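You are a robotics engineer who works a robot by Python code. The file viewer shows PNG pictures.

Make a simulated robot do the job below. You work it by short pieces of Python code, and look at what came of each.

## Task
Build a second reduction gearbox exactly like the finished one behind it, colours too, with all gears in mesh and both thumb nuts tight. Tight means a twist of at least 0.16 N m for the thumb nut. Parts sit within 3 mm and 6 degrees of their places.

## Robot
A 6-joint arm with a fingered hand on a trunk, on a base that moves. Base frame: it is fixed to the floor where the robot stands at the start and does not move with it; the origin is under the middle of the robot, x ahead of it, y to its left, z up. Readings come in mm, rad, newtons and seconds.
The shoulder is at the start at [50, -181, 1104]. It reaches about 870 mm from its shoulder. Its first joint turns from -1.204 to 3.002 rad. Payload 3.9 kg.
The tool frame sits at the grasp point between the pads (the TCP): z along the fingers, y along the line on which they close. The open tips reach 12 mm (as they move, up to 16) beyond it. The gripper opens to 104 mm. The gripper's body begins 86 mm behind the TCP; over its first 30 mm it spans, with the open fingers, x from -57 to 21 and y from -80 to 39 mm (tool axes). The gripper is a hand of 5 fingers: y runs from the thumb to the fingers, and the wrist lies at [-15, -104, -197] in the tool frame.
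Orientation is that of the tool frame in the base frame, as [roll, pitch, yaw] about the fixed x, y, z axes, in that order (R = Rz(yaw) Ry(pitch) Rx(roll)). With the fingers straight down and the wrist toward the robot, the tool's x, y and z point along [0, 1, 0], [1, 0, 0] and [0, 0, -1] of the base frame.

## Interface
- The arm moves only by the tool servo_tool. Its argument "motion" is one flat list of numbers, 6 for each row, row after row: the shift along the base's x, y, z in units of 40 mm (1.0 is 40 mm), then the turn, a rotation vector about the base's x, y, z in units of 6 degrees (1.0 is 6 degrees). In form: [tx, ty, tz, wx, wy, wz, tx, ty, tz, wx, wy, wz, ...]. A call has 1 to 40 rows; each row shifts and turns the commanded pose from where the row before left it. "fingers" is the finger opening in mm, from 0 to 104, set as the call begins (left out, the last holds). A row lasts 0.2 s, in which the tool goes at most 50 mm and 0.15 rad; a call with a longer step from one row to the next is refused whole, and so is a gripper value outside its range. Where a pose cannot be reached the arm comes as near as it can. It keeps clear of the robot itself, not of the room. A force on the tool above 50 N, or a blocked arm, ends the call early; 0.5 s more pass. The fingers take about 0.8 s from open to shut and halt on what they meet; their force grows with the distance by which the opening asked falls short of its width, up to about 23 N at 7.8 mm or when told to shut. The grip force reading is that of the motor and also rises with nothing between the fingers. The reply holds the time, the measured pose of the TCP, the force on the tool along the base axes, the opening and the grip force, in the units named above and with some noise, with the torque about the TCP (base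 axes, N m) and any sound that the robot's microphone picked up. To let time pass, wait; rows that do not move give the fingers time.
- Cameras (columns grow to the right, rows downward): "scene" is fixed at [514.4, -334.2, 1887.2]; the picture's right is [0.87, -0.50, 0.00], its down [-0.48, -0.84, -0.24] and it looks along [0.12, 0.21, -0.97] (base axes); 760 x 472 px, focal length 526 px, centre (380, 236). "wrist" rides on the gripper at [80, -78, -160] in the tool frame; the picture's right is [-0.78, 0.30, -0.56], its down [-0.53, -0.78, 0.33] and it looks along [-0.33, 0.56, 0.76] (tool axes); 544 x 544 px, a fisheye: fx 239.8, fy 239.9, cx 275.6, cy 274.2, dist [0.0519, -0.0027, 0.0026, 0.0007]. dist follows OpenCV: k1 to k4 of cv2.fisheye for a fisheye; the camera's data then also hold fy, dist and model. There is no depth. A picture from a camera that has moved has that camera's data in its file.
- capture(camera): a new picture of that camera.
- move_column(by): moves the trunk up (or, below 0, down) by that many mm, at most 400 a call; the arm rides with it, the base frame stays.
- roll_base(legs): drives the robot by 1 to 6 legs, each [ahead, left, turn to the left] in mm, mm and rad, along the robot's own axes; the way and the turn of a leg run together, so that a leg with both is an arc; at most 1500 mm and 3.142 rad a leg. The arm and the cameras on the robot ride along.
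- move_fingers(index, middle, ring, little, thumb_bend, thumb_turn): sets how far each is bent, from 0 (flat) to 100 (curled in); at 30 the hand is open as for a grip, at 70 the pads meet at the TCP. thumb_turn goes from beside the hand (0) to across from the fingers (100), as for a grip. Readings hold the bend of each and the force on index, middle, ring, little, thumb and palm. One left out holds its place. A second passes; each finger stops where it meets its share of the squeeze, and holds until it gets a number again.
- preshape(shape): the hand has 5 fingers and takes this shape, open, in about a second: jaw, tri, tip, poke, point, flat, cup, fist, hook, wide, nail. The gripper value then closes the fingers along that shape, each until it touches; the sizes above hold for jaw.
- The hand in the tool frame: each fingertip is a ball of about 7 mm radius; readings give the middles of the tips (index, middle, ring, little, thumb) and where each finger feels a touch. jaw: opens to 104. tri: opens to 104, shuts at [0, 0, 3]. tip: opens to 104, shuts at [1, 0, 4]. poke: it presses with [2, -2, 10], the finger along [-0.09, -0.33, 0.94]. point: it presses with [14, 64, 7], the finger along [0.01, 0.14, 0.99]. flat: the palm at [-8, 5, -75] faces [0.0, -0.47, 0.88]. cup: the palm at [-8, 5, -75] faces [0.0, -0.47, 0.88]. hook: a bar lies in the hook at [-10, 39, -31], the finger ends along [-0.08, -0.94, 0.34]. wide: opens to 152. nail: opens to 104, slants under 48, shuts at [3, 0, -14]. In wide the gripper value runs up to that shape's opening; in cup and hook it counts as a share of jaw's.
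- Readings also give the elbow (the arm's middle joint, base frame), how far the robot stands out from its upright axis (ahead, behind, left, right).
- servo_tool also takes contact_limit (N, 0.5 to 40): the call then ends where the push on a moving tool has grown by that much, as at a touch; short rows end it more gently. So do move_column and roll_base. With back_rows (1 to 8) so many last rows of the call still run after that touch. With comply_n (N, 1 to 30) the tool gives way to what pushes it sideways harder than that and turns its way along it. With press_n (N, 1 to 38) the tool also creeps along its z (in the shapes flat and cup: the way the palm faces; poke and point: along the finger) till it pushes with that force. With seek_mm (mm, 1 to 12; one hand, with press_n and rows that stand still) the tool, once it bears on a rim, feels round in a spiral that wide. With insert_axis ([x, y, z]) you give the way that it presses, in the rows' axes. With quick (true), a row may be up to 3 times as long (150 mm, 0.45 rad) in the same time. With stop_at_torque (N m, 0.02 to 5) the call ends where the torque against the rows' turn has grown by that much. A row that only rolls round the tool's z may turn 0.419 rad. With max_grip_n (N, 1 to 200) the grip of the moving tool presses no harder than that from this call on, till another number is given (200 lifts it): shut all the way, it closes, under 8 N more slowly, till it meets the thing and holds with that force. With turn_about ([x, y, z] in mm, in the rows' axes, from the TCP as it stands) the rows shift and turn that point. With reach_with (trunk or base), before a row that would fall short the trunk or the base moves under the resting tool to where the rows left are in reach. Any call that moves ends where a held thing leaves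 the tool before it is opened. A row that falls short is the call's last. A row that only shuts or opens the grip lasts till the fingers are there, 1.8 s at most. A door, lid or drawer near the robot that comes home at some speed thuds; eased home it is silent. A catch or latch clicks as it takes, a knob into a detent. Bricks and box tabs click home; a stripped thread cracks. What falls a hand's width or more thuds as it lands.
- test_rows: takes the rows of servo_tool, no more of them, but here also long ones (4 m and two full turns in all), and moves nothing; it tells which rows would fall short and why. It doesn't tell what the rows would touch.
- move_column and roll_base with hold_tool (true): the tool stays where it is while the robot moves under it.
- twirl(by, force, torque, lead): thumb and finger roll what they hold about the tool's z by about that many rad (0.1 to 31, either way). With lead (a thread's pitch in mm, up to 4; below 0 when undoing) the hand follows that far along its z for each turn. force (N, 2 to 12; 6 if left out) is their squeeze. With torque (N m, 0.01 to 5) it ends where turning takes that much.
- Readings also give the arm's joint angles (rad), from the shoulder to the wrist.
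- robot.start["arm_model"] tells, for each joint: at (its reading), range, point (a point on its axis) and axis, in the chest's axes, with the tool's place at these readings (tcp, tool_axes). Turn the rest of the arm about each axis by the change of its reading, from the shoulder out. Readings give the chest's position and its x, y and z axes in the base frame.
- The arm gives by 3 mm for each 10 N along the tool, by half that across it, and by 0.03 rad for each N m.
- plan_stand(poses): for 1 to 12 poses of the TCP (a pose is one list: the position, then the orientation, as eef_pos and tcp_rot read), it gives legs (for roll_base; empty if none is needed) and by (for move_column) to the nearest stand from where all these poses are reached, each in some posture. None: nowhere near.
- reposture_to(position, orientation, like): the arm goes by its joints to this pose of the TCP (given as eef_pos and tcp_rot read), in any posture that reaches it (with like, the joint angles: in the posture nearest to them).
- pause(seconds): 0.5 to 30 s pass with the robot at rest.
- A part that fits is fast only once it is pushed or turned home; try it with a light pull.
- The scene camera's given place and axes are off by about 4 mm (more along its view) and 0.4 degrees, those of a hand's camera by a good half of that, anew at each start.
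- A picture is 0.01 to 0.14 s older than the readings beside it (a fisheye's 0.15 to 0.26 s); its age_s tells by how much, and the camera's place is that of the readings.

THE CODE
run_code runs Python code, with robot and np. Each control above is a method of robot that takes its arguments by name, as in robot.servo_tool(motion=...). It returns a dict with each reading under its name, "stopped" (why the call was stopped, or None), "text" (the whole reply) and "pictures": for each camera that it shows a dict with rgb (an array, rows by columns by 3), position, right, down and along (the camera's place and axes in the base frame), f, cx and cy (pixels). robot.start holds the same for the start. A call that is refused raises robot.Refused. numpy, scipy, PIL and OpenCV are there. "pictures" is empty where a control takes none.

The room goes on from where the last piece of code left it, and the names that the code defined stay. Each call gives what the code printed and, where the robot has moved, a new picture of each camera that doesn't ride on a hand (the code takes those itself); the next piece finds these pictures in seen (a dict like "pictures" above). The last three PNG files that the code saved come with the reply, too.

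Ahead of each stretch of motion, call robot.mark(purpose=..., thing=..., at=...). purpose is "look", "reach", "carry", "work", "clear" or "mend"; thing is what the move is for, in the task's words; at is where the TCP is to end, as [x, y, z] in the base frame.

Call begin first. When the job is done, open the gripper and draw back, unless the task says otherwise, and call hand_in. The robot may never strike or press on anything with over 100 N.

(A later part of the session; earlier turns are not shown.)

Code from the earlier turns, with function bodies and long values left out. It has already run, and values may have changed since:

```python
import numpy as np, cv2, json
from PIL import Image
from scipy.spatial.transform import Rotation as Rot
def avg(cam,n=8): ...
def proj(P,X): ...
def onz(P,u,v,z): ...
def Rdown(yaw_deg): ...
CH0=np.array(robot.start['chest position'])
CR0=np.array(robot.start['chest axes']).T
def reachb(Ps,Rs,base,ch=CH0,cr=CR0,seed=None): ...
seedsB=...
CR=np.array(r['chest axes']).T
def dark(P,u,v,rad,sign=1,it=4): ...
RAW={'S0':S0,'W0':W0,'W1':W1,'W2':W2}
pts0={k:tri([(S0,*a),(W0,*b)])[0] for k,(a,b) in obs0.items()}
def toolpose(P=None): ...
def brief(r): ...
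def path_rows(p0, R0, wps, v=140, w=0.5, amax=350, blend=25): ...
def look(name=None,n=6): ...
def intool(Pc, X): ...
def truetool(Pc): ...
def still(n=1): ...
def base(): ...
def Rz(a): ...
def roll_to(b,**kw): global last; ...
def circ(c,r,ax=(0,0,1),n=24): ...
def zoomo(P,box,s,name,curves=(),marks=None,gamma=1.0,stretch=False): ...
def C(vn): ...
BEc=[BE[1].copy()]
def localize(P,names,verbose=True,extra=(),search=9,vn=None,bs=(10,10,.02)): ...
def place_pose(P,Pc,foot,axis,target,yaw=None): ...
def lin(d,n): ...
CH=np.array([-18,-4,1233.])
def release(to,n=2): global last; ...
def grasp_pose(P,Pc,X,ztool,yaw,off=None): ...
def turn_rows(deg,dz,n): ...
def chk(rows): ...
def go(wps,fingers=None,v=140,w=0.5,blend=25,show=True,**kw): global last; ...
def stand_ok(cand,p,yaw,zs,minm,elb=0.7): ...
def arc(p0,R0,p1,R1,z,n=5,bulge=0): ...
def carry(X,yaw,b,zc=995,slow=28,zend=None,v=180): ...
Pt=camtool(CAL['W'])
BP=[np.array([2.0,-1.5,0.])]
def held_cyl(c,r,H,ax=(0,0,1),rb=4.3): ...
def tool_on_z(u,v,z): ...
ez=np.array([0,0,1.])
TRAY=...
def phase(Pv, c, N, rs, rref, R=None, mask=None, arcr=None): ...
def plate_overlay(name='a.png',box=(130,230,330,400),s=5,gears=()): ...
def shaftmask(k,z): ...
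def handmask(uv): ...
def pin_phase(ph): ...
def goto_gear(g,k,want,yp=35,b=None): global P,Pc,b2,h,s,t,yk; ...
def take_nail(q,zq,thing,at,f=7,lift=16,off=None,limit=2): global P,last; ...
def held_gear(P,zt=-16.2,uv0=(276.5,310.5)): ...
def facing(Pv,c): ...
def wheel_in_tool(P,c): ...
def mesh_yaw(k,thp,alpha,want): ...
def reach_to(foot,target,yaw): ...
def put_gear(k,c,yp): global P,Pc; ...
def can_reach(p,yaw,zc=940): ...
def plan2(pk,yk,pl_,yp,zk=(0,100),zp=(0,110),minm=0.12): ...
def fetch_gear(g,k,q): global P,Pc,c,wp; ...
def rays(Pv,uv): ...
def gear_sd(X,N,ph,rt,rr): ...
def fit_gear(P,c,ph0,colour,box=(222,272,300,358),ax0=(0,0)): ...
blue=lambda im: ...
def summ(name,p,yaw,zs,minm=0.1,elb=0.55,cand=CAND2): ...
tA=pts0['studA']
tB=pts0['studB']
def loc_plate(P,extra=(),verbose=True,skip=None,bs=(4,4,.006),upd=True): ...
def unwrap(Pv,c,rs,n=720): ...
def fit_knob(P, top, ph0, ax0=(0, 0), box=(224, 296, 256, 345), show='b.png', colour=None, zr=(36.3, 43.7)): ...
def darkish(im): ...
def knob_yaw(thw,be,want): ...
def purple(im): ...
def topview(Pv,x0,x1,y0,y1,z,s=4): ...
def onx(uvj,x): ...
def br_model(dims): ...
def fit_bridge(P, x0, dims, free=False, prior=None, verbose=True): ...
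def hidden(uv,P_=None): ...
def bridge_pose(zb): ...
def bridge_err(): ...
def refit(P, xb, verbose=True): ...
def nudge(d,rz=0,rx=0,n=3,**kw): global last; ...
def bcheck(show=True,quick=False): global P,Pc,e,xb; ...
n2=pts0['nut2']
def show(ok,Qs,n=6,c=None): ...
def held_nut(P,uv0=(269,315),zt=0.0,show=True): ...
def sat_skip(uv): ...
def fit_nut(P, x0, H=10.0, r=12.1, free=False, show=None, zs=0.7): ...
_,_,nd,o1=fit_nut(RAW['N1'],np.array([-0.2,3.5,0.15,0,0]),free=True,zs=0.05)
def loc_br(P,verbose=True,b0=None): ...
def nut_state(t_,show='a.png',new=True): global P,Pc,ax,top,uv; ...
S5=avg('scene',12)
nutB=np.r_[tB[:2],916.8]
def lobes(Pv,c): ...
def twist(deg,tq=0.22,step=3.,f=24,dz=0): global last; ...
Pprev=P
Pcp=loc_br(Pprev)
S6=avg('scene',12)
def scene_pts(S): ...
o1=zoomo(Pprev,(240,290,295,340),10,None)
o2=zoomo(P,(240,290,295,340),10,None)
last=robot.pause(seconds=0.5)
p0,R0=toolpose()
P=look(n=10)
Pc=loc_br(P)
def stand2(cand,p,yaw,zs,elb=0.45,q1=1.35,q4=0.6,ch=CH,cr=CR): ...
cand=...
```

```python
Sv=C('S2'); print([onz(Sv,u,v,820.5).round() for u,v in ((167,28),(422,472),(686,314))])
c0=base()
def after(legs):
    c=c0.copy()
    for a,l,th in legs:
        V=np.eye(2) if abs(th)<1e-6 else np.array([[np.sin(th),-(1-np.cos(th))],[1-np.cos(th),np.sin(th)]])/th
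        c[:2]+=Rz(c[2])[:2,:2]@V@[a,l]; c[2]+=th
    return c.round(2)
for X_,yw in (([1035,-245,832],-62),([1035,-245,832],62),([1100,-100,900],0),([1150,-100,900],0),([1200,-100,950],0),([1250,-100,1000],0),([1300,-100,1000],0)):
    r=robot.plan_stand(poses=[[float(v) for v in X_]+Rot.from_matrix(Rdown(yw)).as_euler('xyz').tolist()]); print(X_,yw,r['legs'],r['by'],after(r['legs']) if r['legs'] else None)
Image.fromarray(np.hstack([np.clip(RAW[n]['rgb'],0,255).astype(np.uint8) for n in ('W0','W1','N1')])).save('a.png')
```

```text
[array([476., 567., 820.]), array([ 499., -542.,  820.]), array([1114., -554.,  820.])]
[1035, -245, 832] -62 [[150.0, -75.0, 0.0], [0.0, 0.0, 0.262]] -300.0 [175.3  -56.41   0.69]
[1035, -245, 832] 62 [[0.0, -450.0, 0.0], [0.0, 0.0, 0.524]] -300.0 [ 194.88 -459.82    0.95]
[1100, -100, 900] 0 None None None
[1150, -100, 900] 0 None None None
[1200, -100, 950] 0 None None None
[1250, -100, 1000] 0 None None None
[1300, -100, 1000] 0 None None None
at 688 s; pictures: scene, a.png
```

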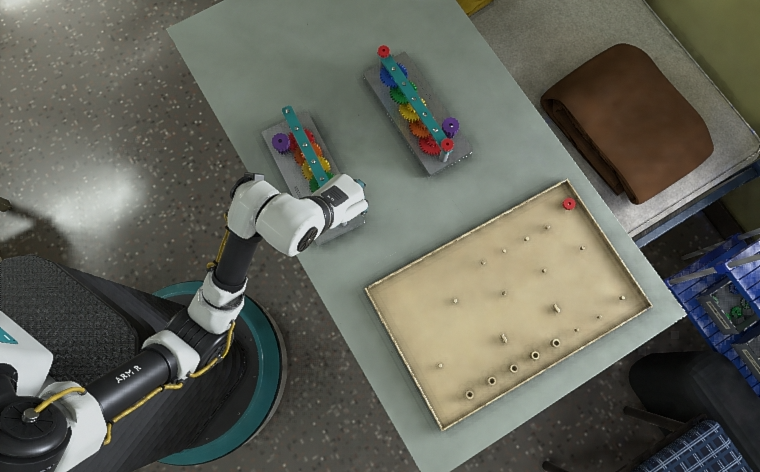

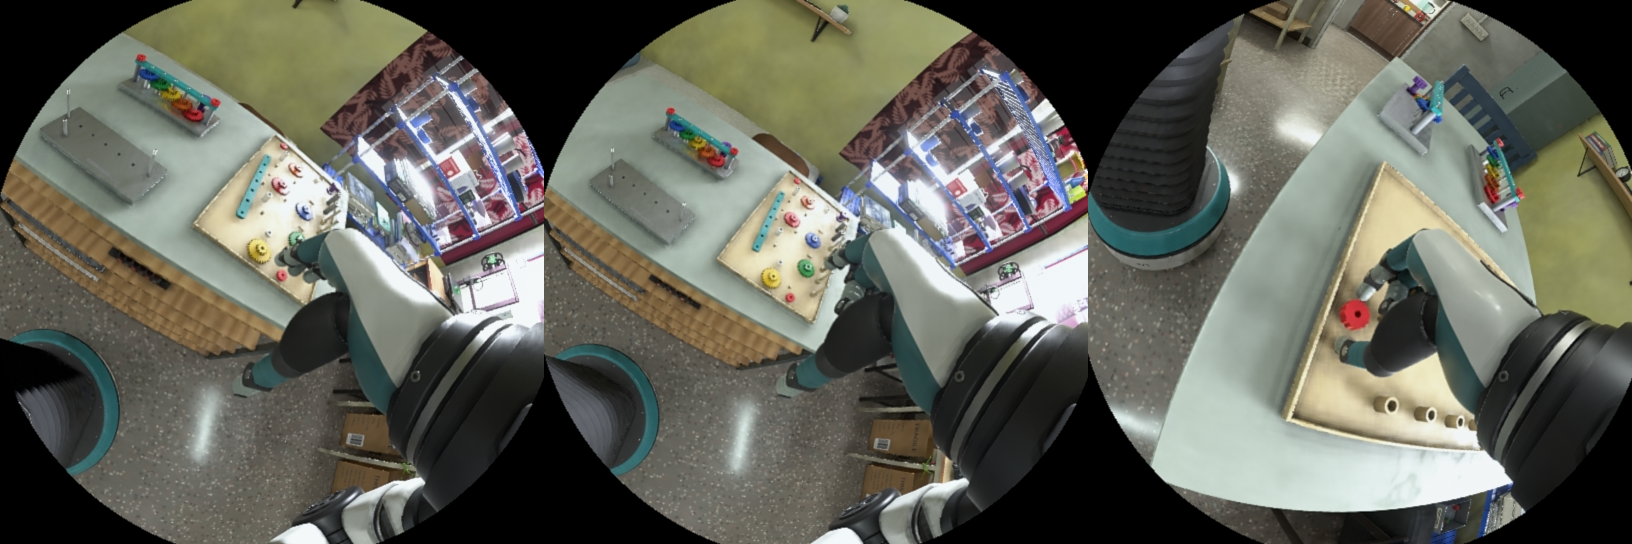

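```python
cand=np.array([(x,y,th) for x in np.arange(150,186,10.) for y in np.arange(-290,31,20.) for th in np.arange(0.7,1.5,0.05)])
def chest(dz):
    # dz: column height relative to the start
    k=dz/120; ch=CH0+(CH-CH0)*k; a=np.arcsin(CR0[0,2])+(np.arcsin(CR[0,2])-np.arcsin(CR0[0,2]))*k
    return ch,Rot.from_euler('y',a).as_matrix()
def stand3(cand,p,yaw,zs,dz,elb=0.45,q1=1.35,q4=0.6,R=None,ez_min=930):
    ch,cr=chest(dz); cand=np.atleast_2d(np.array(cand,float)); ok=np.ones(len(cand),bool); R=Rdown(yaw) if R is None else R
    for z in zs:
        Rb=Rot.from_euler('z',cand[:,2:3]).as_matrix(); d=np.array(p)+[0,0,z]-np.c_[cand[:,:2],np.zeros(len(cand))]
        Q,e,m,pts=reachb(np.einsum('nji,nj->ni',Rb,d),Rb.transpose(0,2,1)@R,(0,0,0),ch=ch,cr=cr,seed=seedsB[0])
        el=np.einsum('nij,nj->ni',Rb,pts[:,2])+np.c_[cand[:,:2],np.zeros(len(cand))]
        ok&=(e<1)&(m>0.1)&(Q[:,2]>elb)&(el[:,2]>ez_min)&(Q[:,1]<q1)&(Q[:,1]>-0.13)&(np.abs(Q[:,4])>q4)
    return ok,Q,el
for dz in (40,0,-40):
  for yw in (-60,60):
    ok,Q,el=stand3(cand,[n2[0],n2[1],832],yw,(90,0),dz); print(dz,yw,ok.sum())
    for x in np.unique(cand[ok][:,0])[-3:]:
        i=np.where(ok&(cand[:,0]==x))[0]; j=i[Q[i,2].argmax()]; print('  ',len(i),cand[j].round(2),Q[j].round(2),el[j].round())
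```

```text
40 -60 30
   1 [ 160.  -130.     1.2] [ 0.68  1.11  0.46  0.23 -1.33  1.42] [ 658. -170. 1041.]
   3 [170.  -70.    1.1] [ 0.6   1.11  0.58  0.28 -1.35  1.39] [ 658. -166. 1033.]
   26 [ 180.  -110.     1.1] [ 0.52  1.09  0.76  0.31 -1.47  1.49] [ 662. -212. 1020.]
40 60 2
   2 [ 180.   -290.      1.15] [ 0.77  1.15  0.58  1.28 -1.18 -0.85] [ 681. -354. 1059.]
0 -60 86
   4 [ 160.  -150.     1.2] [ 0.54  1.2   0.71  0.4  -1.5   1.48] [ 662. -214. 1009.]
   28 [ 170.   -130.      1.15] [ 0.43  1.22  0.84  0.49 -1.53  1.54] [ 665. -232. 1008.]
   53 [ 180.  -150.     1.1] [ 0.62  1.1   0.87  0.28 -1.61  1.49] [ 670. -238.  985.]
0 60 25
   5 [ 170.   -290.      1.15] [ 0.89  1.18  0.59  1.23 -1.26 -0.83] [ 680. -347. 1035.]
   20 [ 180.   -290.      1.15] [ 0.57  1.28  0.8   1.48 -1.17 -0.69] [ 683. -389. 1033.]
-40 -60 128
   11 [160.  -90.    1.1] [ 0.67  1.22  0.75  0.36 -1.54  1.36] [ 663. -191.  979.]
   42 [ 170.   -150.      1.05] [ 0.93  1.02  0.78  0.06 -1.65  1.34] [ 671. -208.  956.]
   75 [180. -30.   1.] [ 0.48  1.29  0.93  0.54 -1.54  1.42] [ 663. -204.  984.]
-40 60 35
   8 [ 170.   -290.      1.15] [ 0.77  1.29  0.76  1.38 -1.28 -0.71] [ 682. -372. 1006.]
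   27 [ 180.  -290.     1.1] [ 0.73  1.26  0.89  1.37 -1.28 -0.63] [ 686. -394.  995.]
at 688 s; pictures: none, as the robot has not moved
```

```python
b1=np.array([172.,-135.,1.12]); c0=base()
path=np.array([c0+(b1-c0)*t_ for t_ in np.linspace(0,1,6)])
for X_,yw in (([800,-230,960],-10),([780,-200,960],0),([800,-200,960],-25)):
    ok,Q,el=stand3(path,X_,yw,(0,),120,ez_min=0); print(X_,yw,ok); print(np.c_[Q,el].round(2))
    print(' low',[np.c_[stand3(b1,X_,yw,(0,),dz,ez_min=0)[1:]].round(2).tolist() for dz in (60,0)])
for t_ in (0.25,0.5,0.75,1):
    X_=np.array([800,-230,960])*(1-t_)+t_*np.array([1035,-245,930]); print(t_,np.c_[stand3(b1,X_,-10-50*t_,(0,),0,ez_min=0)[1:]].round(2).tolist())
print(np.c_[stand3(b1,[1035,-245,832],-60,(0,),0,ez_min=0)[1:]].round(2).tolist())
for dz in (0,120):
    for yw in (20,40,60,90,110): print(dz,yw,np.c_[stand3(b1,[612,197,916],yw,(0,),dz,ez_min=0)[1:]].round(2).tolist())
```

```text
[800, -230, 960] -10 [ True  True  True False False False]
[[   0.98    0.39    0.92    0.02   -1.28    0.35  394.73 -213.68 1076.52]
 [   0.67    0.62    1.34    0.2    -1.46    0.54  412.56 -273.35 1032.71]
 [   0.24    1.      1.68    0.5    -1.45    0.94  436.97 -379.03 1064.1 ]
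 [  -0.04    1.2     1.96    0.74   -1.55    1.31  519.43 -407.74 1216.65]
 [  -0.27    1.42    2.19    1.     -1.71    1.8   551.43 -351.63 1073.38]
 [  -0.35    1.62    2.45    1.18   -1.7     2.18  632.7  -326.06 1131.99]]
 low [[[0.19, 1.26, 2.47, 1.2, -2.01, 1.98, 661.85, -299.82, 1174.0]], [[0.35, 1.76, 2.45, 1.48, -1.69, 1.98, 672.01, -270.53, 1068.79]]]
[780, -200, 960] 0 [ True  True  True False False False]
[[   0.89    0.39    1.1     0.13   -1.35    0.23  381.68 -216.89 1054.37]
 [   0.61    0.62    1.47    0.29   -1.48    0.44  401.8  -280.01 1021.71]
 [   0.18    1.03    1.78    0.57   -1.4     0.87  431.2  -390.87 1068.71]
 [  -0.11    1.24    2.05    0.79   -1.44    1.25  522.51 -404.26 1228.9 ]
 [  -0.26    1.37    2.24    0.91   -1.73    1.67  543.44 -349.19 1059.4 ]
 [  -0.2     1.      2.42    0.54   -2.01    1.62  625.13 -332.82 1120.26]]
 low [[[0.16, 1.21, 2.51, 1.15, -2.01, 1.85, 661.27, -300.78, 1157.08]], [[0.54, 1.4, 2.51, 1.37, -2.01, 1.82, 659.89, -296.63, 1160.26]]]
[800, -200, 960] -25 [ True  True  True False False False]
[[   1.04    0.29    0.81   -0.23   -1.31    0.66  398.07 -175.43 1086.19]
 [   0.76    0.47    1.24   -0.09   -1.54    0.75  419.6  -218.47 1031.94]
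 [   0.47    0.72    1.58    0.14   -1.68    0.98  447.72 -291.83 1019.82]
 [  -0.24    1.47    1.92    0.75   -1.43    1.75  503.45 -402.43 1130.28]
 [  -0.23    1.31    2.1     0.74   -1.83    1.93  597.52 -352.11 1245.8 ]
 [  -0.35    1.58    2.4     1.21   -1.69    2.41  627.42 -327.44 1119.59]]
 low [[[0.16, 1.26, 2.42, 1.16, -2.01, 2.19, 661.77, -300.11, 1168.49]], [[0.33, 1.75, 2.41, 1.48, -1.7, 2.22, 671.7, -269.16, 1062.96]]]
0.25 [[0.45, 1.42, 2.26, 1.3, -2.01, 1.99, 660.84, -291.25, 1166.91]]
0.5 [[0.08, 1.76, 1.98, 1.4, -1.7, 2.15, 668.71, -277.69, 1061.79]]
0.75 [[0.18, 1.56, 1.58, 1.08, -1.82, 1.86, 668.34, -253.91, 1023.9]]
1 [[-0.23, 1.75, 1.04, 1.27, -1.42, 1.76, 672.22, -266.34, 1151.91]]
[[0.58, 1.14, 0.82, 0.34, -1.56, 1.48, 665.67, -225.7, 994.89]]
0 20 [[0.75, -0.2, 2.02, -0.72, -2.01, 0.33, 388.32, 45.79, 854.96]]
0 40 [[0.73, -0.1, 2.14, -0.39, -2.01, 0.15, 418.74, 27.53, 845.7]]
0 60 [[0.7, 0.09, 2.23, 0.05, -2.01, 0.1, 470.25, -5.79, 839.87]]
0 90 [[0.65, 0.46, 2.24, 0.8, -1.96, 0.07, 563.38, -83.25, 859.93]]
0 110 [[0.68, 0.59, 2.14, 1.13, -1.88, -0.16, 594.96, -102.36, 883.53]]
120 20 [[0.39, -0.18, 1.85, -0.61, -1.68, 0.56, 354.24, -43.65, 937.7]]
120 40 [[0.35, -0.08, 1.96, -0.32, -1.67, 0.29, 378.16, -67.18, 928.45]]
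120 60 [[0.33, 0.07, 2.03, 0.02, -1.68, 0.09, 419.11, -94.97, 925.33]]
120 90 [[0.34, 0.31, 2.02, 0.57, -1.66, -0.2, 489.75, -131.22, 941.33]]
120 110 [[0.4, 0.41, 1.93, 0.86, -1.69, -0.47, 522.22, -133.03, 959.52]]
at 688 s; pictures: none, as the robot has not moved
```

```python
cand=np.array([(x,y,th) for x in (172,177.) for y in np.arange(-290,1,10.) for th in np.arange(0.85,1.3,0.025)])
res=[]
for dz in (0,-20):
    ok0,Q0,e0=stand3(cand,[n2[0],n2[1],831],-58,(0,),dz,elb=0.62,ez_min=955); ok1,Q1,e1=stand3(cand,[n2[0],n2[1],915],-58,(0,),dz,elb=0.62,ez_min=955)
    ok=ok0&ok1; idx=np.where(ok)[0]; idx=idx[np.argsort(Q1[idx,1])]
    print(dz,ok.sum())
    for j in idx[:6]: print('  ',cand[j].round(2),Q0[j].round(2),e0[j].round(),Q1[j].round(2),e1[j].round())
```

```text
0 156
   [ 177.   -180.      0.98] [ 1.05  0.8   0.63 -0.16 -1.54  1.34] [ 664. -209.  986.] [ 1.2   0.82  0.67 -0.24 -1.66  1.23] [ 674. -202. 1021.]
   [ 177.   -140.      0.92] [ 1.05  0.8   0.63 -0.16 -1.51  1.3 ] [ 662. -193.  986.] [ 1.21  0.82  0.67 -0.23 -1.64  1.19] [ 673. -187. 1021.]
   [ 177.   -160.      0.95] [ 1.05  0.8   0.63 -0.16 -1.52  1.32] [ 663. -201.  986.] [ 1.2   0.82  0.67 -0.23 -1.65  1.21] [ 674. -195. 1020.]
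   [ 177.   -210.      1.03] [ 1.04  0.81  0.63 -0.15 -1.56  1.38] [ 666. -220.  986.] [ 1.2   0.84  0.67 -0.24 -1.68  1.26] [ 676. -213. 1021.]
   [ 177.  -110.     0.9] [ 1.04  0.81  0.63 -0.13 -1.48  1.27] [ 661. -181.  987.] [ 1.2   0.84  0.67 -0.21 -1.62  1.16] [ 672. -176. 1021.]
   [ 177. -190.    1.] [ 1.03  0.82  0.64 -0.14 -1.55  1.36] [ 665. -214.  985.] [ 1.19  0.84  0.68 -0.22 -1.68  1.24] [ 675. -207. 1019.]
-20 244
   [ 177.   -180.      0.92] [ 1.15  0.74  0.63 -0.23 -1.56  1.31] [ 666. -206.  973.] [ 1.32  0.75  0.63 -0.33 -1.67  1.19] [ 676. -196. 1014.]
   [ 177.   -140.      0.88] [ 1.15  0.74  0.63 -0.22 -1.54  1.26] [ 664. -190.  974.] [ 1.32  0.75  0.63 -0.32 -1.64  1.15] [ 675. -181. 1015.]
   [ 177.  -160.     0.9] [ 1.15  0.74  0.63 -0.23 -1.55  1.29] [ 665. -198.  973.] [ 1.32  0.75  0.63 -0.32 -1.66  1.17] [ 676. -189. 1014.]
   [ 177.   -210.      0.98] [ 1.14  0.76  0.63 -0.22 -1.59  1.34] [ 667. -217.  973.] [ 1.32  0.77  0.63 -0.33 -1.69  1.22] [ 677. -207. 1014.]
   [ 177.   -110.      0.85] [ 1.14  0.76  0.63 -0.2  -1.51  1.23] [ 663. -178.  974.] [ 1.32  0.77  0.63 -0.3  -1.62  1.12] [ 674. -169. 1015.]
   [ 177.   -190.      0.95] [ 1.13  0.76  0.64 -0.21 -1.58  1.32] [ 667. -211.  972.] [ 1.31  0.77  0.64 -0.31 -1.68  1.2 ] [ 677. -200. 1013.]
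at 688 s; pictures: none, as the robot has not moved
```

```python
s=pts0['nut2']; yk=-60; b1=(176.,-100.,0.92)
print(np.c_[stand3(b1,[s[0],s[1],831],yk,(0,),0)[1:]].round(2),np.c_[stand3(b1,[s[0],s[1],1035],yk,(0,),120)[1:]].round(2))
robot.mark(purpose='reach',thing='thumb nut',at=[float(s[0]),float(s[1]),835.])
last=robot.preshape(shape='tip'); brief(last)
roll_to(b1)
p0,R0=toolpose(); tgt=np.r_[s[:2],1035.]
for bu in (0,25,-25,50):
    wps=arc(p0,R0,tgt,Rdown(yk),1035,bulge=bu); wps=[(np.r_[w_[0][:2],p0[2]+(1035-p0[2])*min(1,(i+1)/4)],w_[1]) for i,w_ in enumerate(wps)]
    t_=robot.test_rows(motion=path_rows(p0,R0,wps,v=180))['text']; print(bu,t_[:200])
    if t_.startswith('every row'): break
print([w_[0].round().tolist() for w_ in wps])
```

```text
[[   1.03    0.85    0.6    -0.11   -1.48    1.3   662.59 -173.17  990.68]] [[   1.46    0.79    0.1    -0.5    -1.34    1.26  661.93 -149.3  1227.97]]
t 689.3 pos [597.8, -47.4, 947.5] rot [-3.141, -0.005, 1.904] F [-0.4, 0.7, 0.3] T [0.01, -0.02, 0.0] gap 92.5 grip 0.0 stopped None
    ['stops so far: 1']
t 692.0 pos [696.5, 179.4, 948.2] rot [-3.137, -0.005, 2.396] F [0.7, -0.7, 0.2] T [0.02, -0.02, 0.02] gap 92.8 grip 0.1 stopped None
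    ['stops so far: 1']
   base [171.2, -100.9, 0.915] want (176.0, -100.0, 0.92)
0 would fall short: row 28 (row 28: joint 3 at its end (1 is at the shoulder); short by 6.0 mm and 0.017 rad; another posture of the arm reaches the last pose; with reach_with the robot looks for a plac
25 would fall short: row 27 (row 27: joint 3 at its end (1 is at the shoulder); short by 4.0 mm and 0.017 rad; another posture of the arm reaches the last pose; with reach_with the robot looks for a plac
-25 would fall short: row 27 (row 27: the arm is stretched; short by 6.0 mm and 0.017 rad; another posture of the arm reaches the last pose; with reach_with the robot looks for a place from which the rows
50 would fall short: row 27 (row 27: joint 3 at its end (1 is at the shoulder); short by 7.0 mm and 0.017 rad; another posture of the arm reaches the last pose; with reach_with the robot looks for a plac
[[807.0, 150.0, 971.0], [909.0, 86.0, 992.0], [984.0, -9.0, 1014.0], [1026.0, -123.0, 1035.0], [1035.0, -245.0, 1035.0]]
at 694 s; pictures: scene
```

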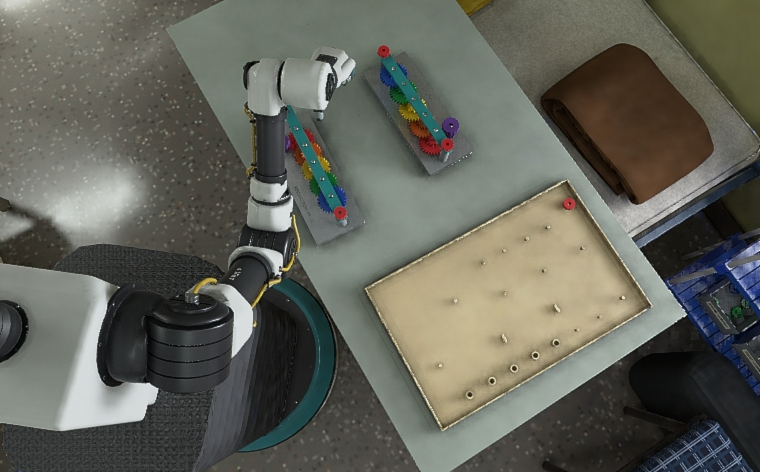

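```python
p0,R0=toolpose(); tgt=np.array([1002.,-240,1035.])
for bu in (-35,0,25):
    wps=arc(p0,R0,tgt,Rdown(yk),1035,bulge=bu); wps=[(np.r_[w_[0][:2],p0[2]+(1035-p0[2])*min(1,(i+1)/4)],w_[1]) for i,w_ in enumerate(wps)]
    if chk(path_rows(p0,R0,wps,v=180)): break
go(wps,v=180,fingers=31); print(last['joint angles'],last['elbow'])
last=robot.move_column(by=-120); brief(last); print(last['joint angles'],last['elbow'],last['chest position'],last['stands out'])
BEc[0]=np.array([1.,-1,0]); P=look(); Pc=localize(P,['nut2'],bs=(6,6,.004)); print(intool(Pc,s))
zoomo(P,(130,200,340,440),4,'a.png',[proj(Pc,circ(s,12))]+[proj(Pc,[[1057.2,y,835] for y in range(-300,-199,5)])],marks=proj(Pt,np.array(last['fingertips'])[[0,4]]))
```

```text
t 703.6 pos [1006.4, -239.4, 1033.7] rot [-3.139, 0.0, 0.525] F [0.0, -0.5, -0.6] T [0.0, 0.01, 0.0] gap 31.6 grip 0.2 stopped None
    ["joints allow a turn about the tool's z of: [0.175, -0.873]", 'stops so far: 1']
[1.0, 0.841, 0.0, 0.796, -0.173, -1.712, 1.227] [646.0, -187.7, 1132.0]
t 705.6 pos [1003.5, -239.1, 916.4] rot [3.14, -0.001, 0.527] F [0.5, 0.1, -0.6] T [0.05, -0.02, 0.01] gap 31.6 grip 0.0 stopped None
    ['stops so far: 1']
[0.925, 0.949, 0.0, 1.026, 0.01, -1.827, 1.267] [656.7, -213.7, 985.6] [184.8, -94.1, 1109.7] [498.0, 322.0, 294.0, 791.0]
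loc ['nut2'] rms 0.00 b [1.5 1.4 0.4] d [-0.   0.  -0.  -0.1 -0.2  0. ] []
[[21.81 20.43 79.74]]
at 706 s; pictures: scene, a.png
```

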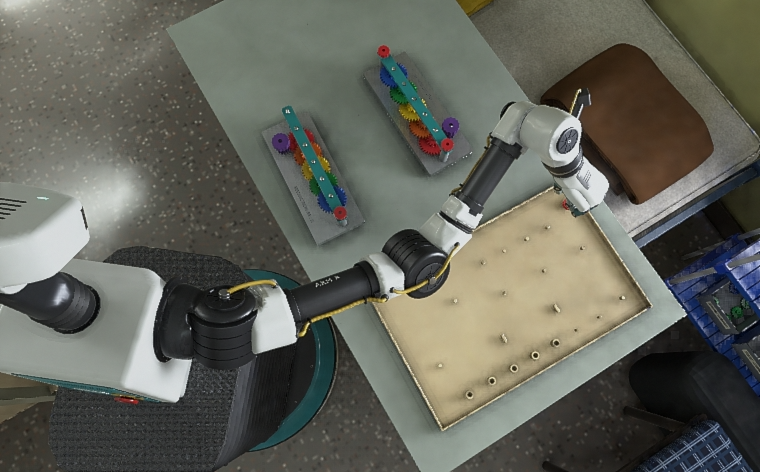

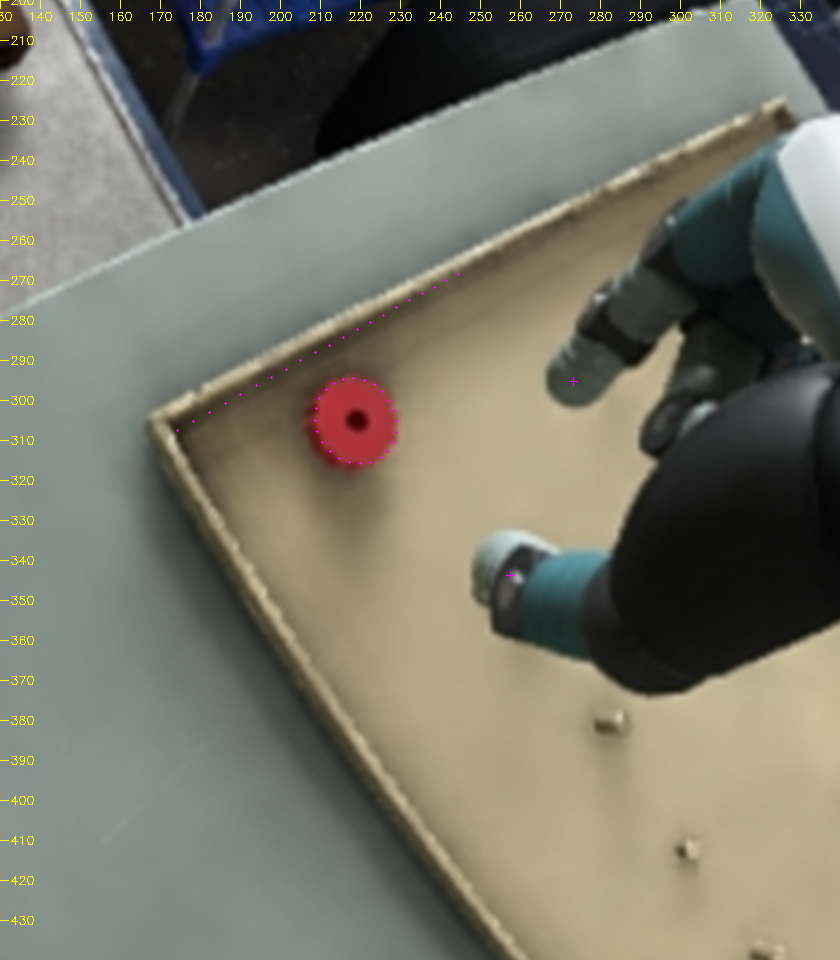

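```python
pc,Rw=grasp_pose(P,Pc,s,-0.5,yk); print(pc)
go([(pc+[-4,0,45],Rw),(pc+[0,0,17],Rw)],v=90,blend=10)
P=look(); Pc=localize(P,['nut2'],bs=(4,4,.003)); print('mid',intool(Pc,s)[0],last['joint angles'],last['elbow'])
pc,Rw=grasp_pose(P,Pc,s,-0.5,yk,[0.7,1.2,0]); p0,R0=toolpose(P)
rows=path_rows(p0,R0,[(pc+[0,0,14],Rw),(pc+[0,0,4],Rw)],v=25,w=0.15,blend=2)+lin([0,0,-8],5); assert chk(rows)
last=robot.servo_tool(motion=rows,contact_limit=1.8); brief(last)
P=look(); Pc=localize(P,['nut2'],bs=(4,4,.003)); q=intool(Pc,s)[0]; print('in tool',q,last['finger forces'],last['fingertips'][0],last['fingertips'][4]); RAW['N5']=P
fit_nut(P,np.r_[q,0,0],*nd)
zoomo(P,(225,270,315,365),9,'a.png',[proj(Pc,circ(s,12))],marks=proj(Pt,np.array(last['fingertips'])[[0,4]]))
```

```text
[1032.17 -244.98  835.59]
t 707.6 pos [1031.4, -244.3, 851.1] rot [-3.141, 0.002, 0.528] F [0.0, 0.4, -0.3] T [-0.02, -0.02, 0.04] gap 31.6 grip 0.0 stopped None
    ["joints allow a turn about the tool's z of: [0.175, -0.873]", 'stops so far: 1']
loc ['nut2'] rms 0.00 b [0.  0.4 0. ] d [ 0.1  0.   0.  -0.1  0.2 -0. ] []
mid [ 2.86  0.82 14.18] [1.002, 0.874, 0.0, 0.726, -0.087, -1.578, 1.276] [657.4, -185.8, 988.3]
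t 709.9 pos [1031.7, -243.8, 835.8] rot [-3.14, 0.002, 0.52] F [-0.2, -0.1, 0.4] T [-0.01, -0.01, -0.01] gap 31.7 grip 0.0 stopped stopped in row 8: the force on the tool changed by as much as was asked; the commanded pose now lies on the row's line, as far along as the tool got
    ['touch: [-, -, -, -, [3.6, -27.2, 11.9]]', "joints allow a turn about the tool's z of: [0.0, -1.745]", 'stops so far: 1', "stopped in row 8: the force on the tool changed by as much as was asked; the commanded pose now lies on the row's line, as far along as the tool got"]
loc ['nut2'] rms 0.00 b [ 1.7 -0.5  0.1] d [-0.  -0.1  0.   0.2 -0.   0. ] []
in tool [-0.54  0.73  0.32] [0.3, 0.0, 0.0, 0.0, 0.7, 0.1] [0.4, 22.9, 4.0] [-0.4, -23.1, 2.9]
nut top [-0.32  0.93  0.43] tilt [0.8 1.1] dims [ 8.89 12.1   2.95] n 74 foot [-0.16  1.17 12.93]
at 710 s; pictures: scene, a.png
```

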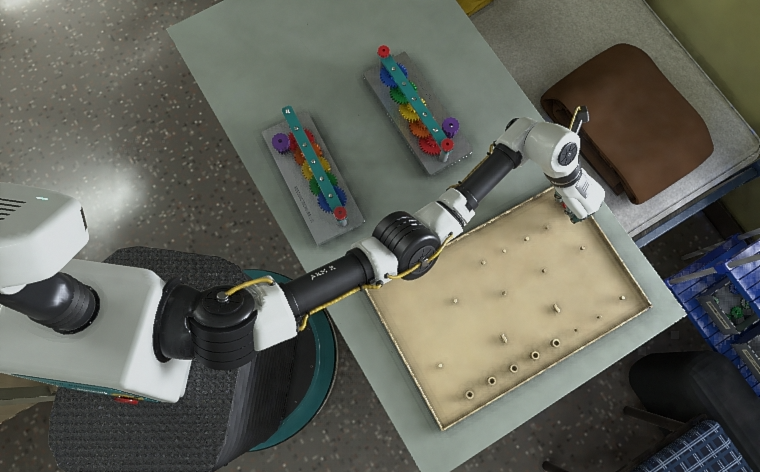

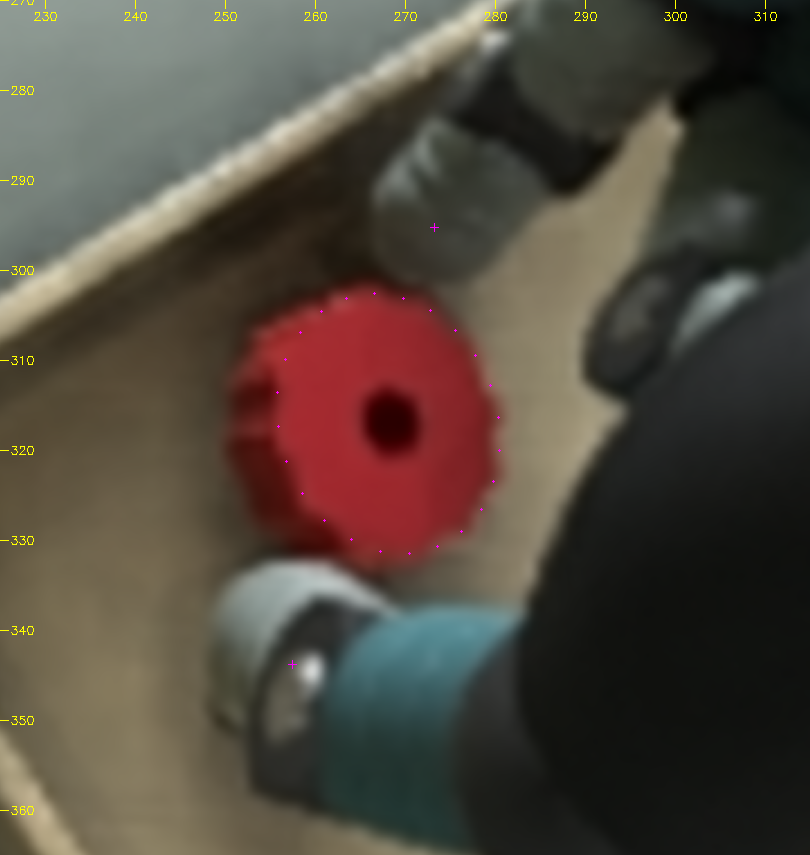

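```python
p0,R0=toolpose(P); d=R0@np.r_[q[0]-0.5,0,0]+[0,0,0.2]
last=robot.servo_tool(motion=lin(d,1)+still(3),fingers=0,max_grip_n=6); brief(last); print(last['fingertips'],last['finger forces'])
tA2=tA+[0,-3,0]
robot.mark(purpose='carry',thing='thumb nut',at=[float(tA2[0]),float(tA2[1]),921.])
p0,R0=toolpose(); go([(p0+[0,0,22],R0)],v=35); print(last['fingertips'],last['finger forces'])
P=look(n=10); c,uv=held_nut(P); RAW['N6']=P; top,ax,_,o3=fit_nut(P,np.r_[c,0,0],*nd,show='a.png')
c0=base()
for yw in (20,40,60,80,100,120): print(yw,np.c_[stand3(c0,[612,197,916],yw,(0,),120,ez_min=0)[1:]].round(2).tolist())
cand=np.array([(x,y,th) for x in np.arange(60,172,10.) for y in np.arange(-190,91,10.) for th in np.arange(0.7,1.2,0.03)])
ok1,m1,Q1,e1=stand_ok(cand,[612,197,915],10,(0,),0.12,0.6); ok2,m2,Q2,e2=stand_ok(cand,[612,197,915],90,(40,0),0.12,0.6); show(ok1&ok2,[Q1,Q2,e1,e2],5)
```

```text
t 711.3 pos [1031.8, -244.4, 835.7] rot [-3.14, 0.004, 0.518] F [-0.3, -0.4, 1.5] T [-0.04, 0.01, 0.01] gap 20.9 grip 2.9 stopped None
    ['mean force: [0.04, 0.38, 1.09]', 'touch: [[-0.1, 16.2, 7.4], -, -, -, [-0.3, -11.6, 4.8]]', "joints allow a turn about the tool's z of: [0.175, -1.745]", 'stops so far: 1']
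[[0.5, 18.8, 4.3], [-8.1, -3.9, -52.8], [-24.5, -6.1, -60.7], [-36.0, -6.4, -67.1], [-0.4, -18.1, 3.6]] [3.2, 0.1, 0.1, 0.1, 2.4, 0.0]
t 712.5 pos [1032.9, -244.4, 857.9] rot [-3.14, 0.004, 0.518] F [1.0, 0.0, -0.2] T [-0.01, 0.01, -0.02] gap 20.4 grip 3.2 stopped None
    ['touch: [[-1.4, 13.1, 3.8], -, -, -, [-1.3, -12.5, 3.2]]', "joints allow a turn about the tool's z of: [0.175, -0.873]", 'stops so far: 1']
[[0.5, 18.8, 4.3], [-8.0, -3.5, -54.6], [-24.5, -6.1, -60.7], [-36.0, -6.4, -67.1], [-0.4, -18.1, 3.6]] [2.1, 0.0, 0.0, 0.0, 2.1, 0.0]
nut bore [269.8 315.2] [-0.89  2.56  0.  ]
nut top [-1.26  2.94  1.09] tilt [-0.1  0.4] dims [ 8.89 12.1   2.93] n 77 foot [-1.29  3.03 13.59]
20 [[0.4, -0.4, 1.8, -0.73, -1.55, 0.38, 307.73, -10.54, 957.54]]
40 [[0.38, -0.33, 1.91, -0.44, -1.58, 0.07, 325.69, -25.67, 947.3]]
60 [[0.39, -0.2, 1.96, -0.11, -1.67, -0.17, 362.43, -46.4, 938.04]]
80 [[0.42, -0.05, 1.96, 0.24, -1.75, -0.36, 406.6, -67.68, 936.62]]
100 [[0.47, 0.07, 1.9, 0.55, -1.82, -0.56, 447.16, -79.76, 945.41]]
120 [[0.55, 0.13, 1.79, 0.78, -1.92, -0.81, 476.31, -74.88, 961.48]]
   [  60.   -120.      0.94] [ 0.62 -0.1   1.48 -0.53 -1.57  0.67] [ 0.64  0.26  1.56  0.62 -1.61 -0.52] [312.08 -24.32 973.57] [408.41 -94.14 985.79]
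   [  60.   -130.      0.94] [ 0.64 -0.12  1.44 -0.55 -1.55  0.68] [ 0.67  0.23  1.52  0.6  -1.61 -0.53] [312.13 -27.77 978.43] [406.39 -93.91 989.31]
   [  60.   -140.      0.94] [ 0.66 -0.13  1.39 -0.56 -1.54  0.69] [ 0.69  0.21  1.48  0.57 -1.6  -0.54] [312.39 -31.39 983.5 ] [404.55 -94.08 993.25]
   [  70.   -140.      0.97] [ 0.63 -0.11  1.45 -0.56 -1.57  0.7 ] [ 0.64  0.24  1.56  0.59 -1.6  -0.49] [318.36 -32.6  976.44] [ 414.35 -100.24  985.19]
   [140.   -40.     1.06] [ 0.28 -0.05  2.03 -0.55 -1.78  0.63] [ 0.11  0.73  2.17  0.9  -1.42 -0.06] [346.83  -8.68 918.55] [ 522.93 -177.64  987.66]
at 712 s; pictures: scene, a.png
```

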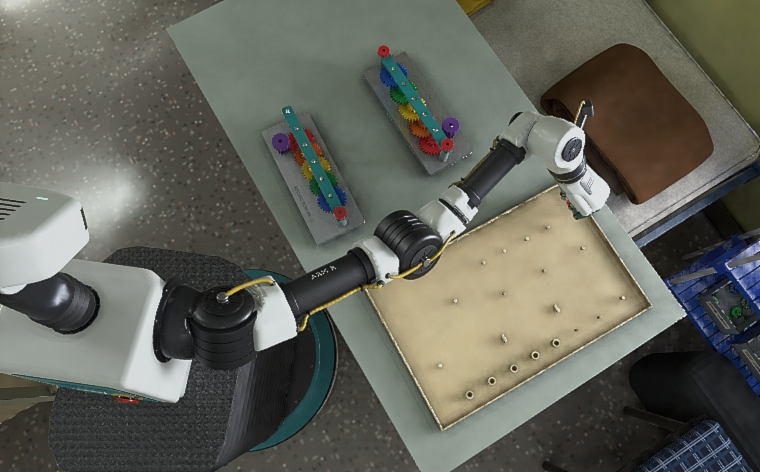

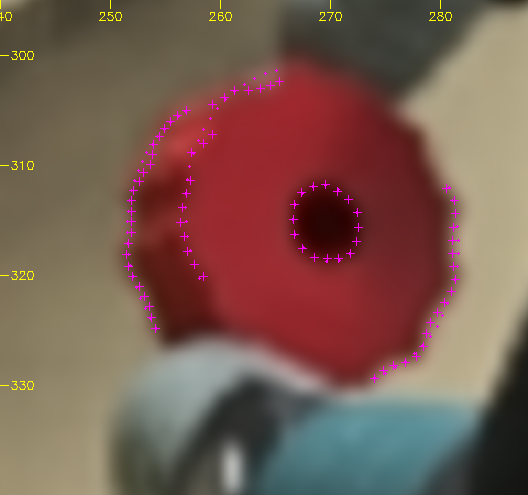

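```python
TRAY.remove('nut2'); b2=(58.,-105.,0.94)
p0,R0=toolpose(); go([(np.array([1000.,-238,875]),R0)],v=70)
last=robot.move_column(by=120); brief(last); print(last['finger forces'],last['joint angles'])
assert min(last['finger forces'][0],last['finger forces'][4])>1
carry(tA2,45,b2,zc=955,slow=0,v=140)
print(last['fingertips'],last['finger forces'],last['joint angles'])
BP[0]=np.array([2.5,2.0,0.003]); P=look(n=10); Pc=loc_br(P); c,uv=held_nut(P,uv); RAW['N7']=P; N7c=Pc
top,ax,_,o3=fit_nut(P,np.r_[c,0,0],*nd); print(intool(Pc,tA))
zoomo(P,(185,280,305,420),7,'a.png',held_cyl(c,12,9,rb=2.8)+[proj(Pc,circ(pts0[n],2.5,n=10)) for n in ('studA','t1','t2')]+[proj(Pc,circ(np.r_[tA[:2],904.5],3.4,n=10))],marks=Pc['edges'])
```

```text
t 714.4 pos [998.1, -238.7, 873.9] rot [3.14, 0.003, 0.517] F [-1.0, 0.8, -0.1] T [-0.04, 0.03, 0.0] gap 21.8 grip 2.8 stopped None
    ['touch: [[-0.4, 12.7, 4.0], -, -, -, [-1.0, -11.4, 2.5]]', "joints allow a turn about the tool's z of: [0.349, -0.349]", 'stops so far: 1']
t 716.4 pos [1000.1, -237.8, 992.0] rot [-3.139, 0.007, 0.518] F [-0.7, -0.7, -0.6] T [-0.01, 0.01, -0.01] gap 21.8 grip 3.0 stopped None
    ['touch: [[-1.3, 13.4, 4.4], -, -, -, [-1.1, -11.4, 3.4]]', 'stops so far: 1']
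[2.3, 0.0, 0.0, 0.0, 2.5, 0.1] [0.876, 0.841, 0.0, 0.846, -0.103, -1.7, 1.3]
t 723.1 pos [731.1, 186.7, 957.3] rot [-3.139, -0.009, 2.332] F [0.0, -0.6, 0.3] T [0.0, -0.01, 0.01] gap 22.8 grip 3.1 stopped None
    ['touch: [[-0.5, 12.4, 3.7], -, -, -, [-0.9, -12.5, 3.2]]', "joints allow a turn about the tool's z of: [1.571, -1.571]", 'stops so far: 1']
t 725.0 pos [612.9, 196.5, 955.1] rot [-3.141, -0.005, 2.357] F [-0.1, -0.4, 0.2] T [0.01, -0.01, 0.0] gap 22.8 grip 2.5 stopped None
    ['touch: [[-1.2, 13.7, 3.7], -, -, -, [-1.5, -11.6, 2.9]]', 'stops so far: 1']
   base [61.4, -102.8, 0.939] want (58.0, -105.0, 0.94)
[[0.4, 18.3, 4.5], [-8.4, -4.4, -52.7], [-24.5, -6.1, -60.7], [-36.0, -6.4, -67.1], [-0.6, -17.6, 2.4]] [2.0, 0.0, 0.0, 0.0, 2.1, 0.0] [0.602, 0.072, 0.0, 1.758, -0.019, -1.679, 0.131]
bridge/plate inliers 75 53 of 132 rms 0.19 b [2.8 1.5 7.5] d [ 0.7 -0.4 -0.9 -1.7  0.5 -2.2]
nut bore [269.5 315.6] [-0.75  2.08  0.  ]
nut top [-1.19  2.53  0.86] tilt [0.3 0.7] dims [ 8.89 12.1   2.99] n 70 foot [-1.12  2.69 13.36]
[[ 1.98  1.92 44.2 ]]
at 725 s; pictures: scene, a.png
```

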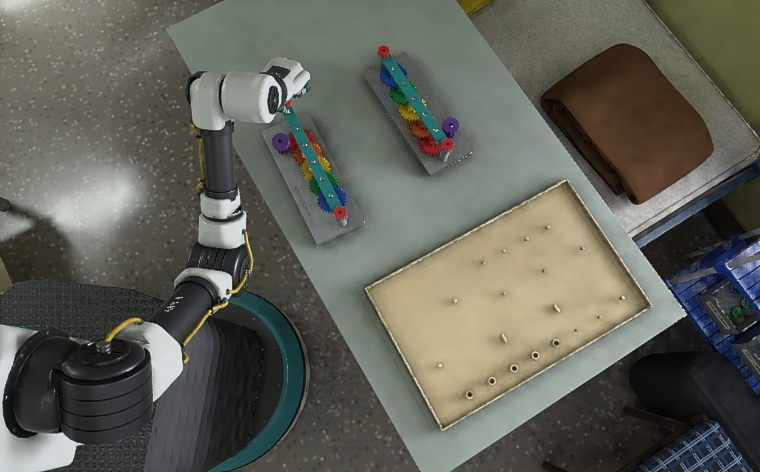

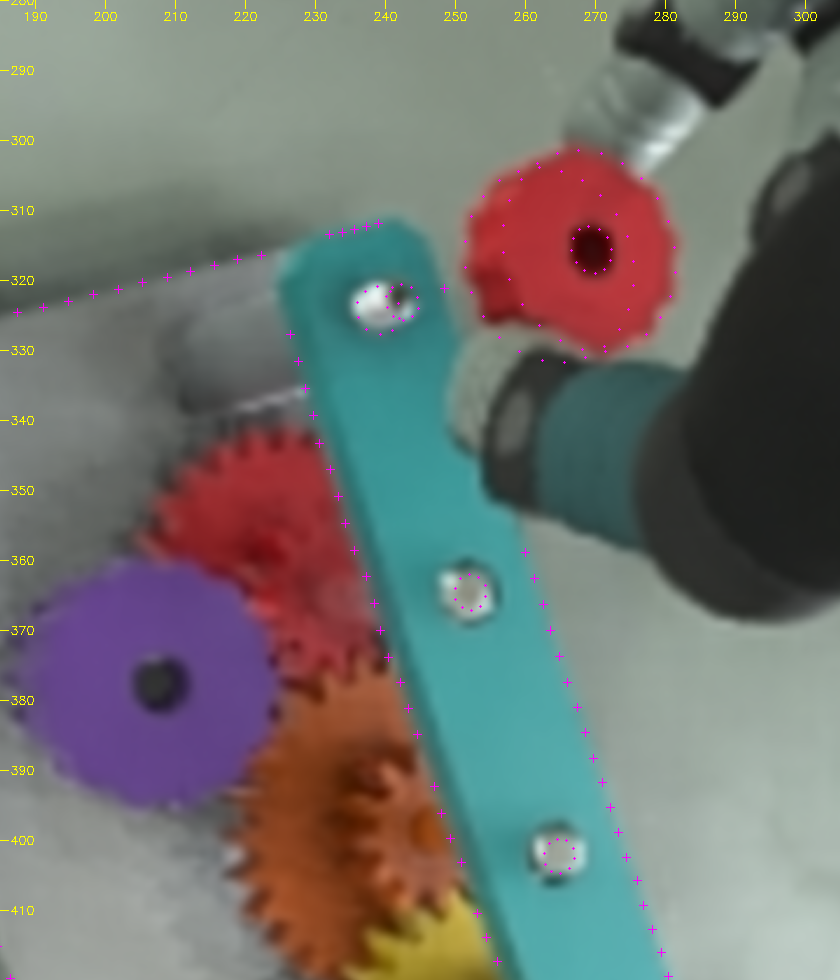

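```python
tAo=onz(Pc,242.2,322.5,912.3); print(tAo-tA); tAo=(2*tAo+tA)/3
c=tool_on_z(*uv,0.6); foot=c+[0,0,12.5]
pc,Rw=place_pose(P,Pc,foot,ez,tAo+[0,0,3.5],40); go([(pc,Rw)],v=45,w=0.2)
P=look(n=10); Pc=loc_br(P); c,uv=held_nut(P,uv,0.6); foot=c+[0,0,12.5]; fit_nut(P,np.r_[c,0,0],*nd)
pt,Rt=truetool(Pc); e=pt+Rt@foot-tAo; print('foot-stud',e,Rt[:,2],last['fingertips'])
zoomo(P,(185,280,305,420),7,'a.png',held_cyl(c,12,9,rb=2.8)+[proj(Pc,circ(pts0[n],2.5,n=10)) for n in ('studA','t1','t2')],marks=Pc['edges'])
```

```text
[-0.15  0.59  0.27]
t 726.5 pos [608.1, 200.5, 929.6] rot [3.14, -0.007, 2.264] F [-0.2, 0.4, -0.2] T [0.0, 0.03, -0.02] gap 22.8 grip 2.9 stopped None
    ['touch: [[-0.7, 13.4, 5.0], -, -, -, [-1.2, -12.1, 3.3]]', "joints allow a turn about the tool's z of: [1.571, -1.745]", 'stops so far: 1']
bridge/plate inliers 62 56 of 125 rms 0.21 b [3.4 0.7 8.9] d [ 0.   0.   0.  -1.1  0.9 -2. ]
nut bore [269.5 315.6] [-1.02  2.39  0.6 ]
nut top [-1.    2.27  0.61] tilt [0.9 0.1] dims [ 8.89 12.1   3.01] n 70 foot [-0.8   2.29 13.11]
foot-stud [0.37 0.28 3.34] [-0.  0. -1.] [[0.4, 18.3, 4.5], [-8.4, -4.4, -52.7], [-24.5, -6.1, -60.7], [-36.0, -6.4, -67.1], [-0.6, -17.6, 2.4]]
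at 726 s; pictures: scene, a.png
```

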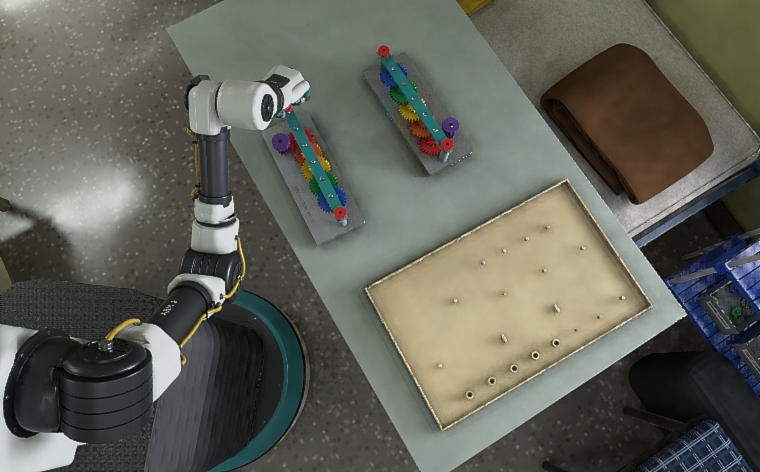

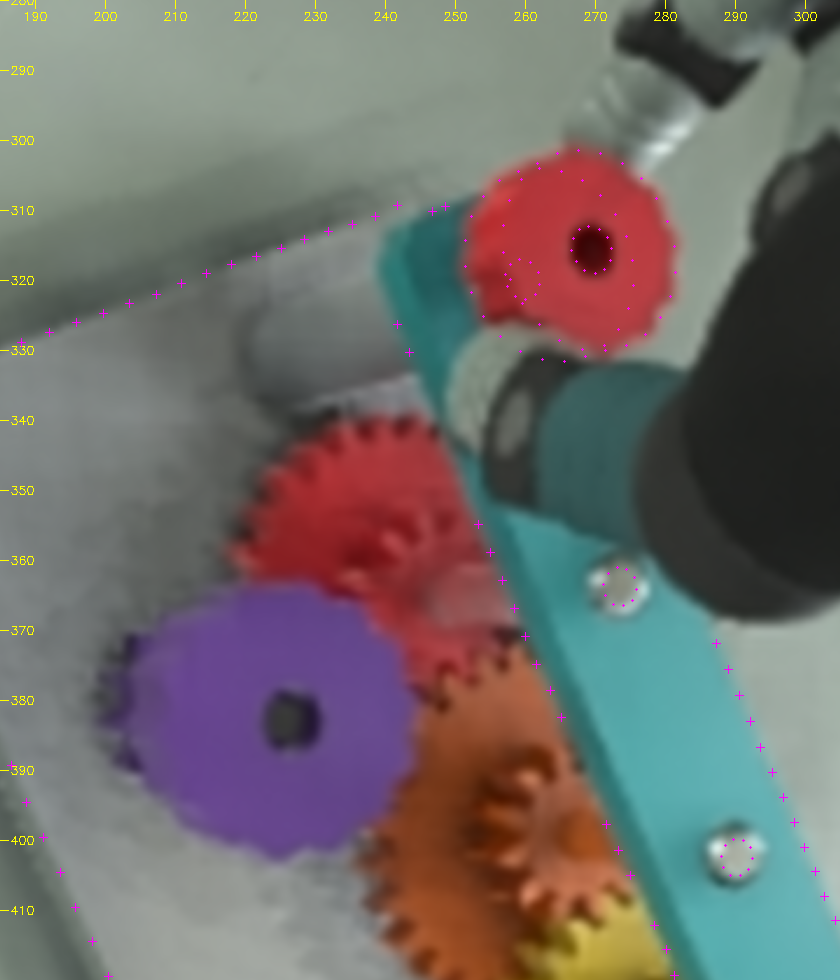

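```python
p0,R0=toolpose(); rows=lin([-0.3,-0.2,-6],5); assert chk(rows)
last=robot.servo_tool(motion=rows,contact_limit=2.5); brief(last); print('down',p0-toolpose()[0],last['finger forces'])
if not last['stopped']:
    robot.mark(purpose='work',thing='thumb nut',at=[float(tA2[0]),float(tA2[1]),918.])
    rows=[float(x) for x in turn_rows(-15,-0.5,4)]+still(2); assert chk(rows)
    last=robot.servo_tool(motion=rows,press_n=2.0); brief(last); print('moved',toolpose()[0]-p0,last['finger forces'],last['fingertips'])
X=nut_state(tAo)
```

```text
t 727.7 pos [608.2, 200.5, 922.5] rot [3.14, -0.007, 2.264] F [-0.2, -0.6, -0.7] T [0.02, -0.03, 0.01] gap 22.8 grip 2.6 stopped None
    ['touch: [[-1.0, 13.3, 4.0], -, -, -, [-2.2, -12.3, 2.4]]', "joints allow a turn about the tool's z of: [1.571, -1.745]", 'stops so far: 1']
down [-0.4   0.89  5.56] [2.3, 0.1, 0.1, 0.0, 2.3, 0.1]
t 729.4 pos [607.4, 198.9, 918.8] rot [3.141, -0.004, 1.998] F [0.0, 0.2, 2.9] T [-0.03, -0.04, 0.05] gap 23.6 grip 5.1 stopped None
    ['mean force: [-0.18, 0.11, 2.17]', 'touch: [[0.4, 12.8, 2.9], -, -, -, [-1.1, -12.3, 3.4]]', "joints allow a turn about the tool's z of: [1.396, -2.094]", 'stops so far: 1']
moved [ -0.24  -0.12 -10.82] [3.4, 0.0, 0.0, 0.0, 2.9, 0.0] [[0.4, 18.3, 4.5], [-8.4, -4.4, -52.7], [-24.5, -6.1, -60.7], [-36.0, -6.4, -67.1], [0.5, -18.0, 2.7]]
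bridge/plate inliers 53 69 of 140 rms 0.23 b [3.6 1.1 7.9] d [ 0.3 -0.2 -0.4 -1.   0.3 -1.6]
nut top [-0.14  1.78 -2.2 ] tilt [-0.8 -3.2] dims [ 8.89 12.1   2.97] n 73 foot [-0.32  1.07 10.28]
on axis: top z 919.9, side miss 0.10 | fit top [ -0.41   0.49 920.51] axis [ -4.6  -3.5 -99.8] | nut in tool [-0.7   2.01 -1.63] tcp [610.  200.5 918.3]
at 729 s; pictures: scene, a.png
```

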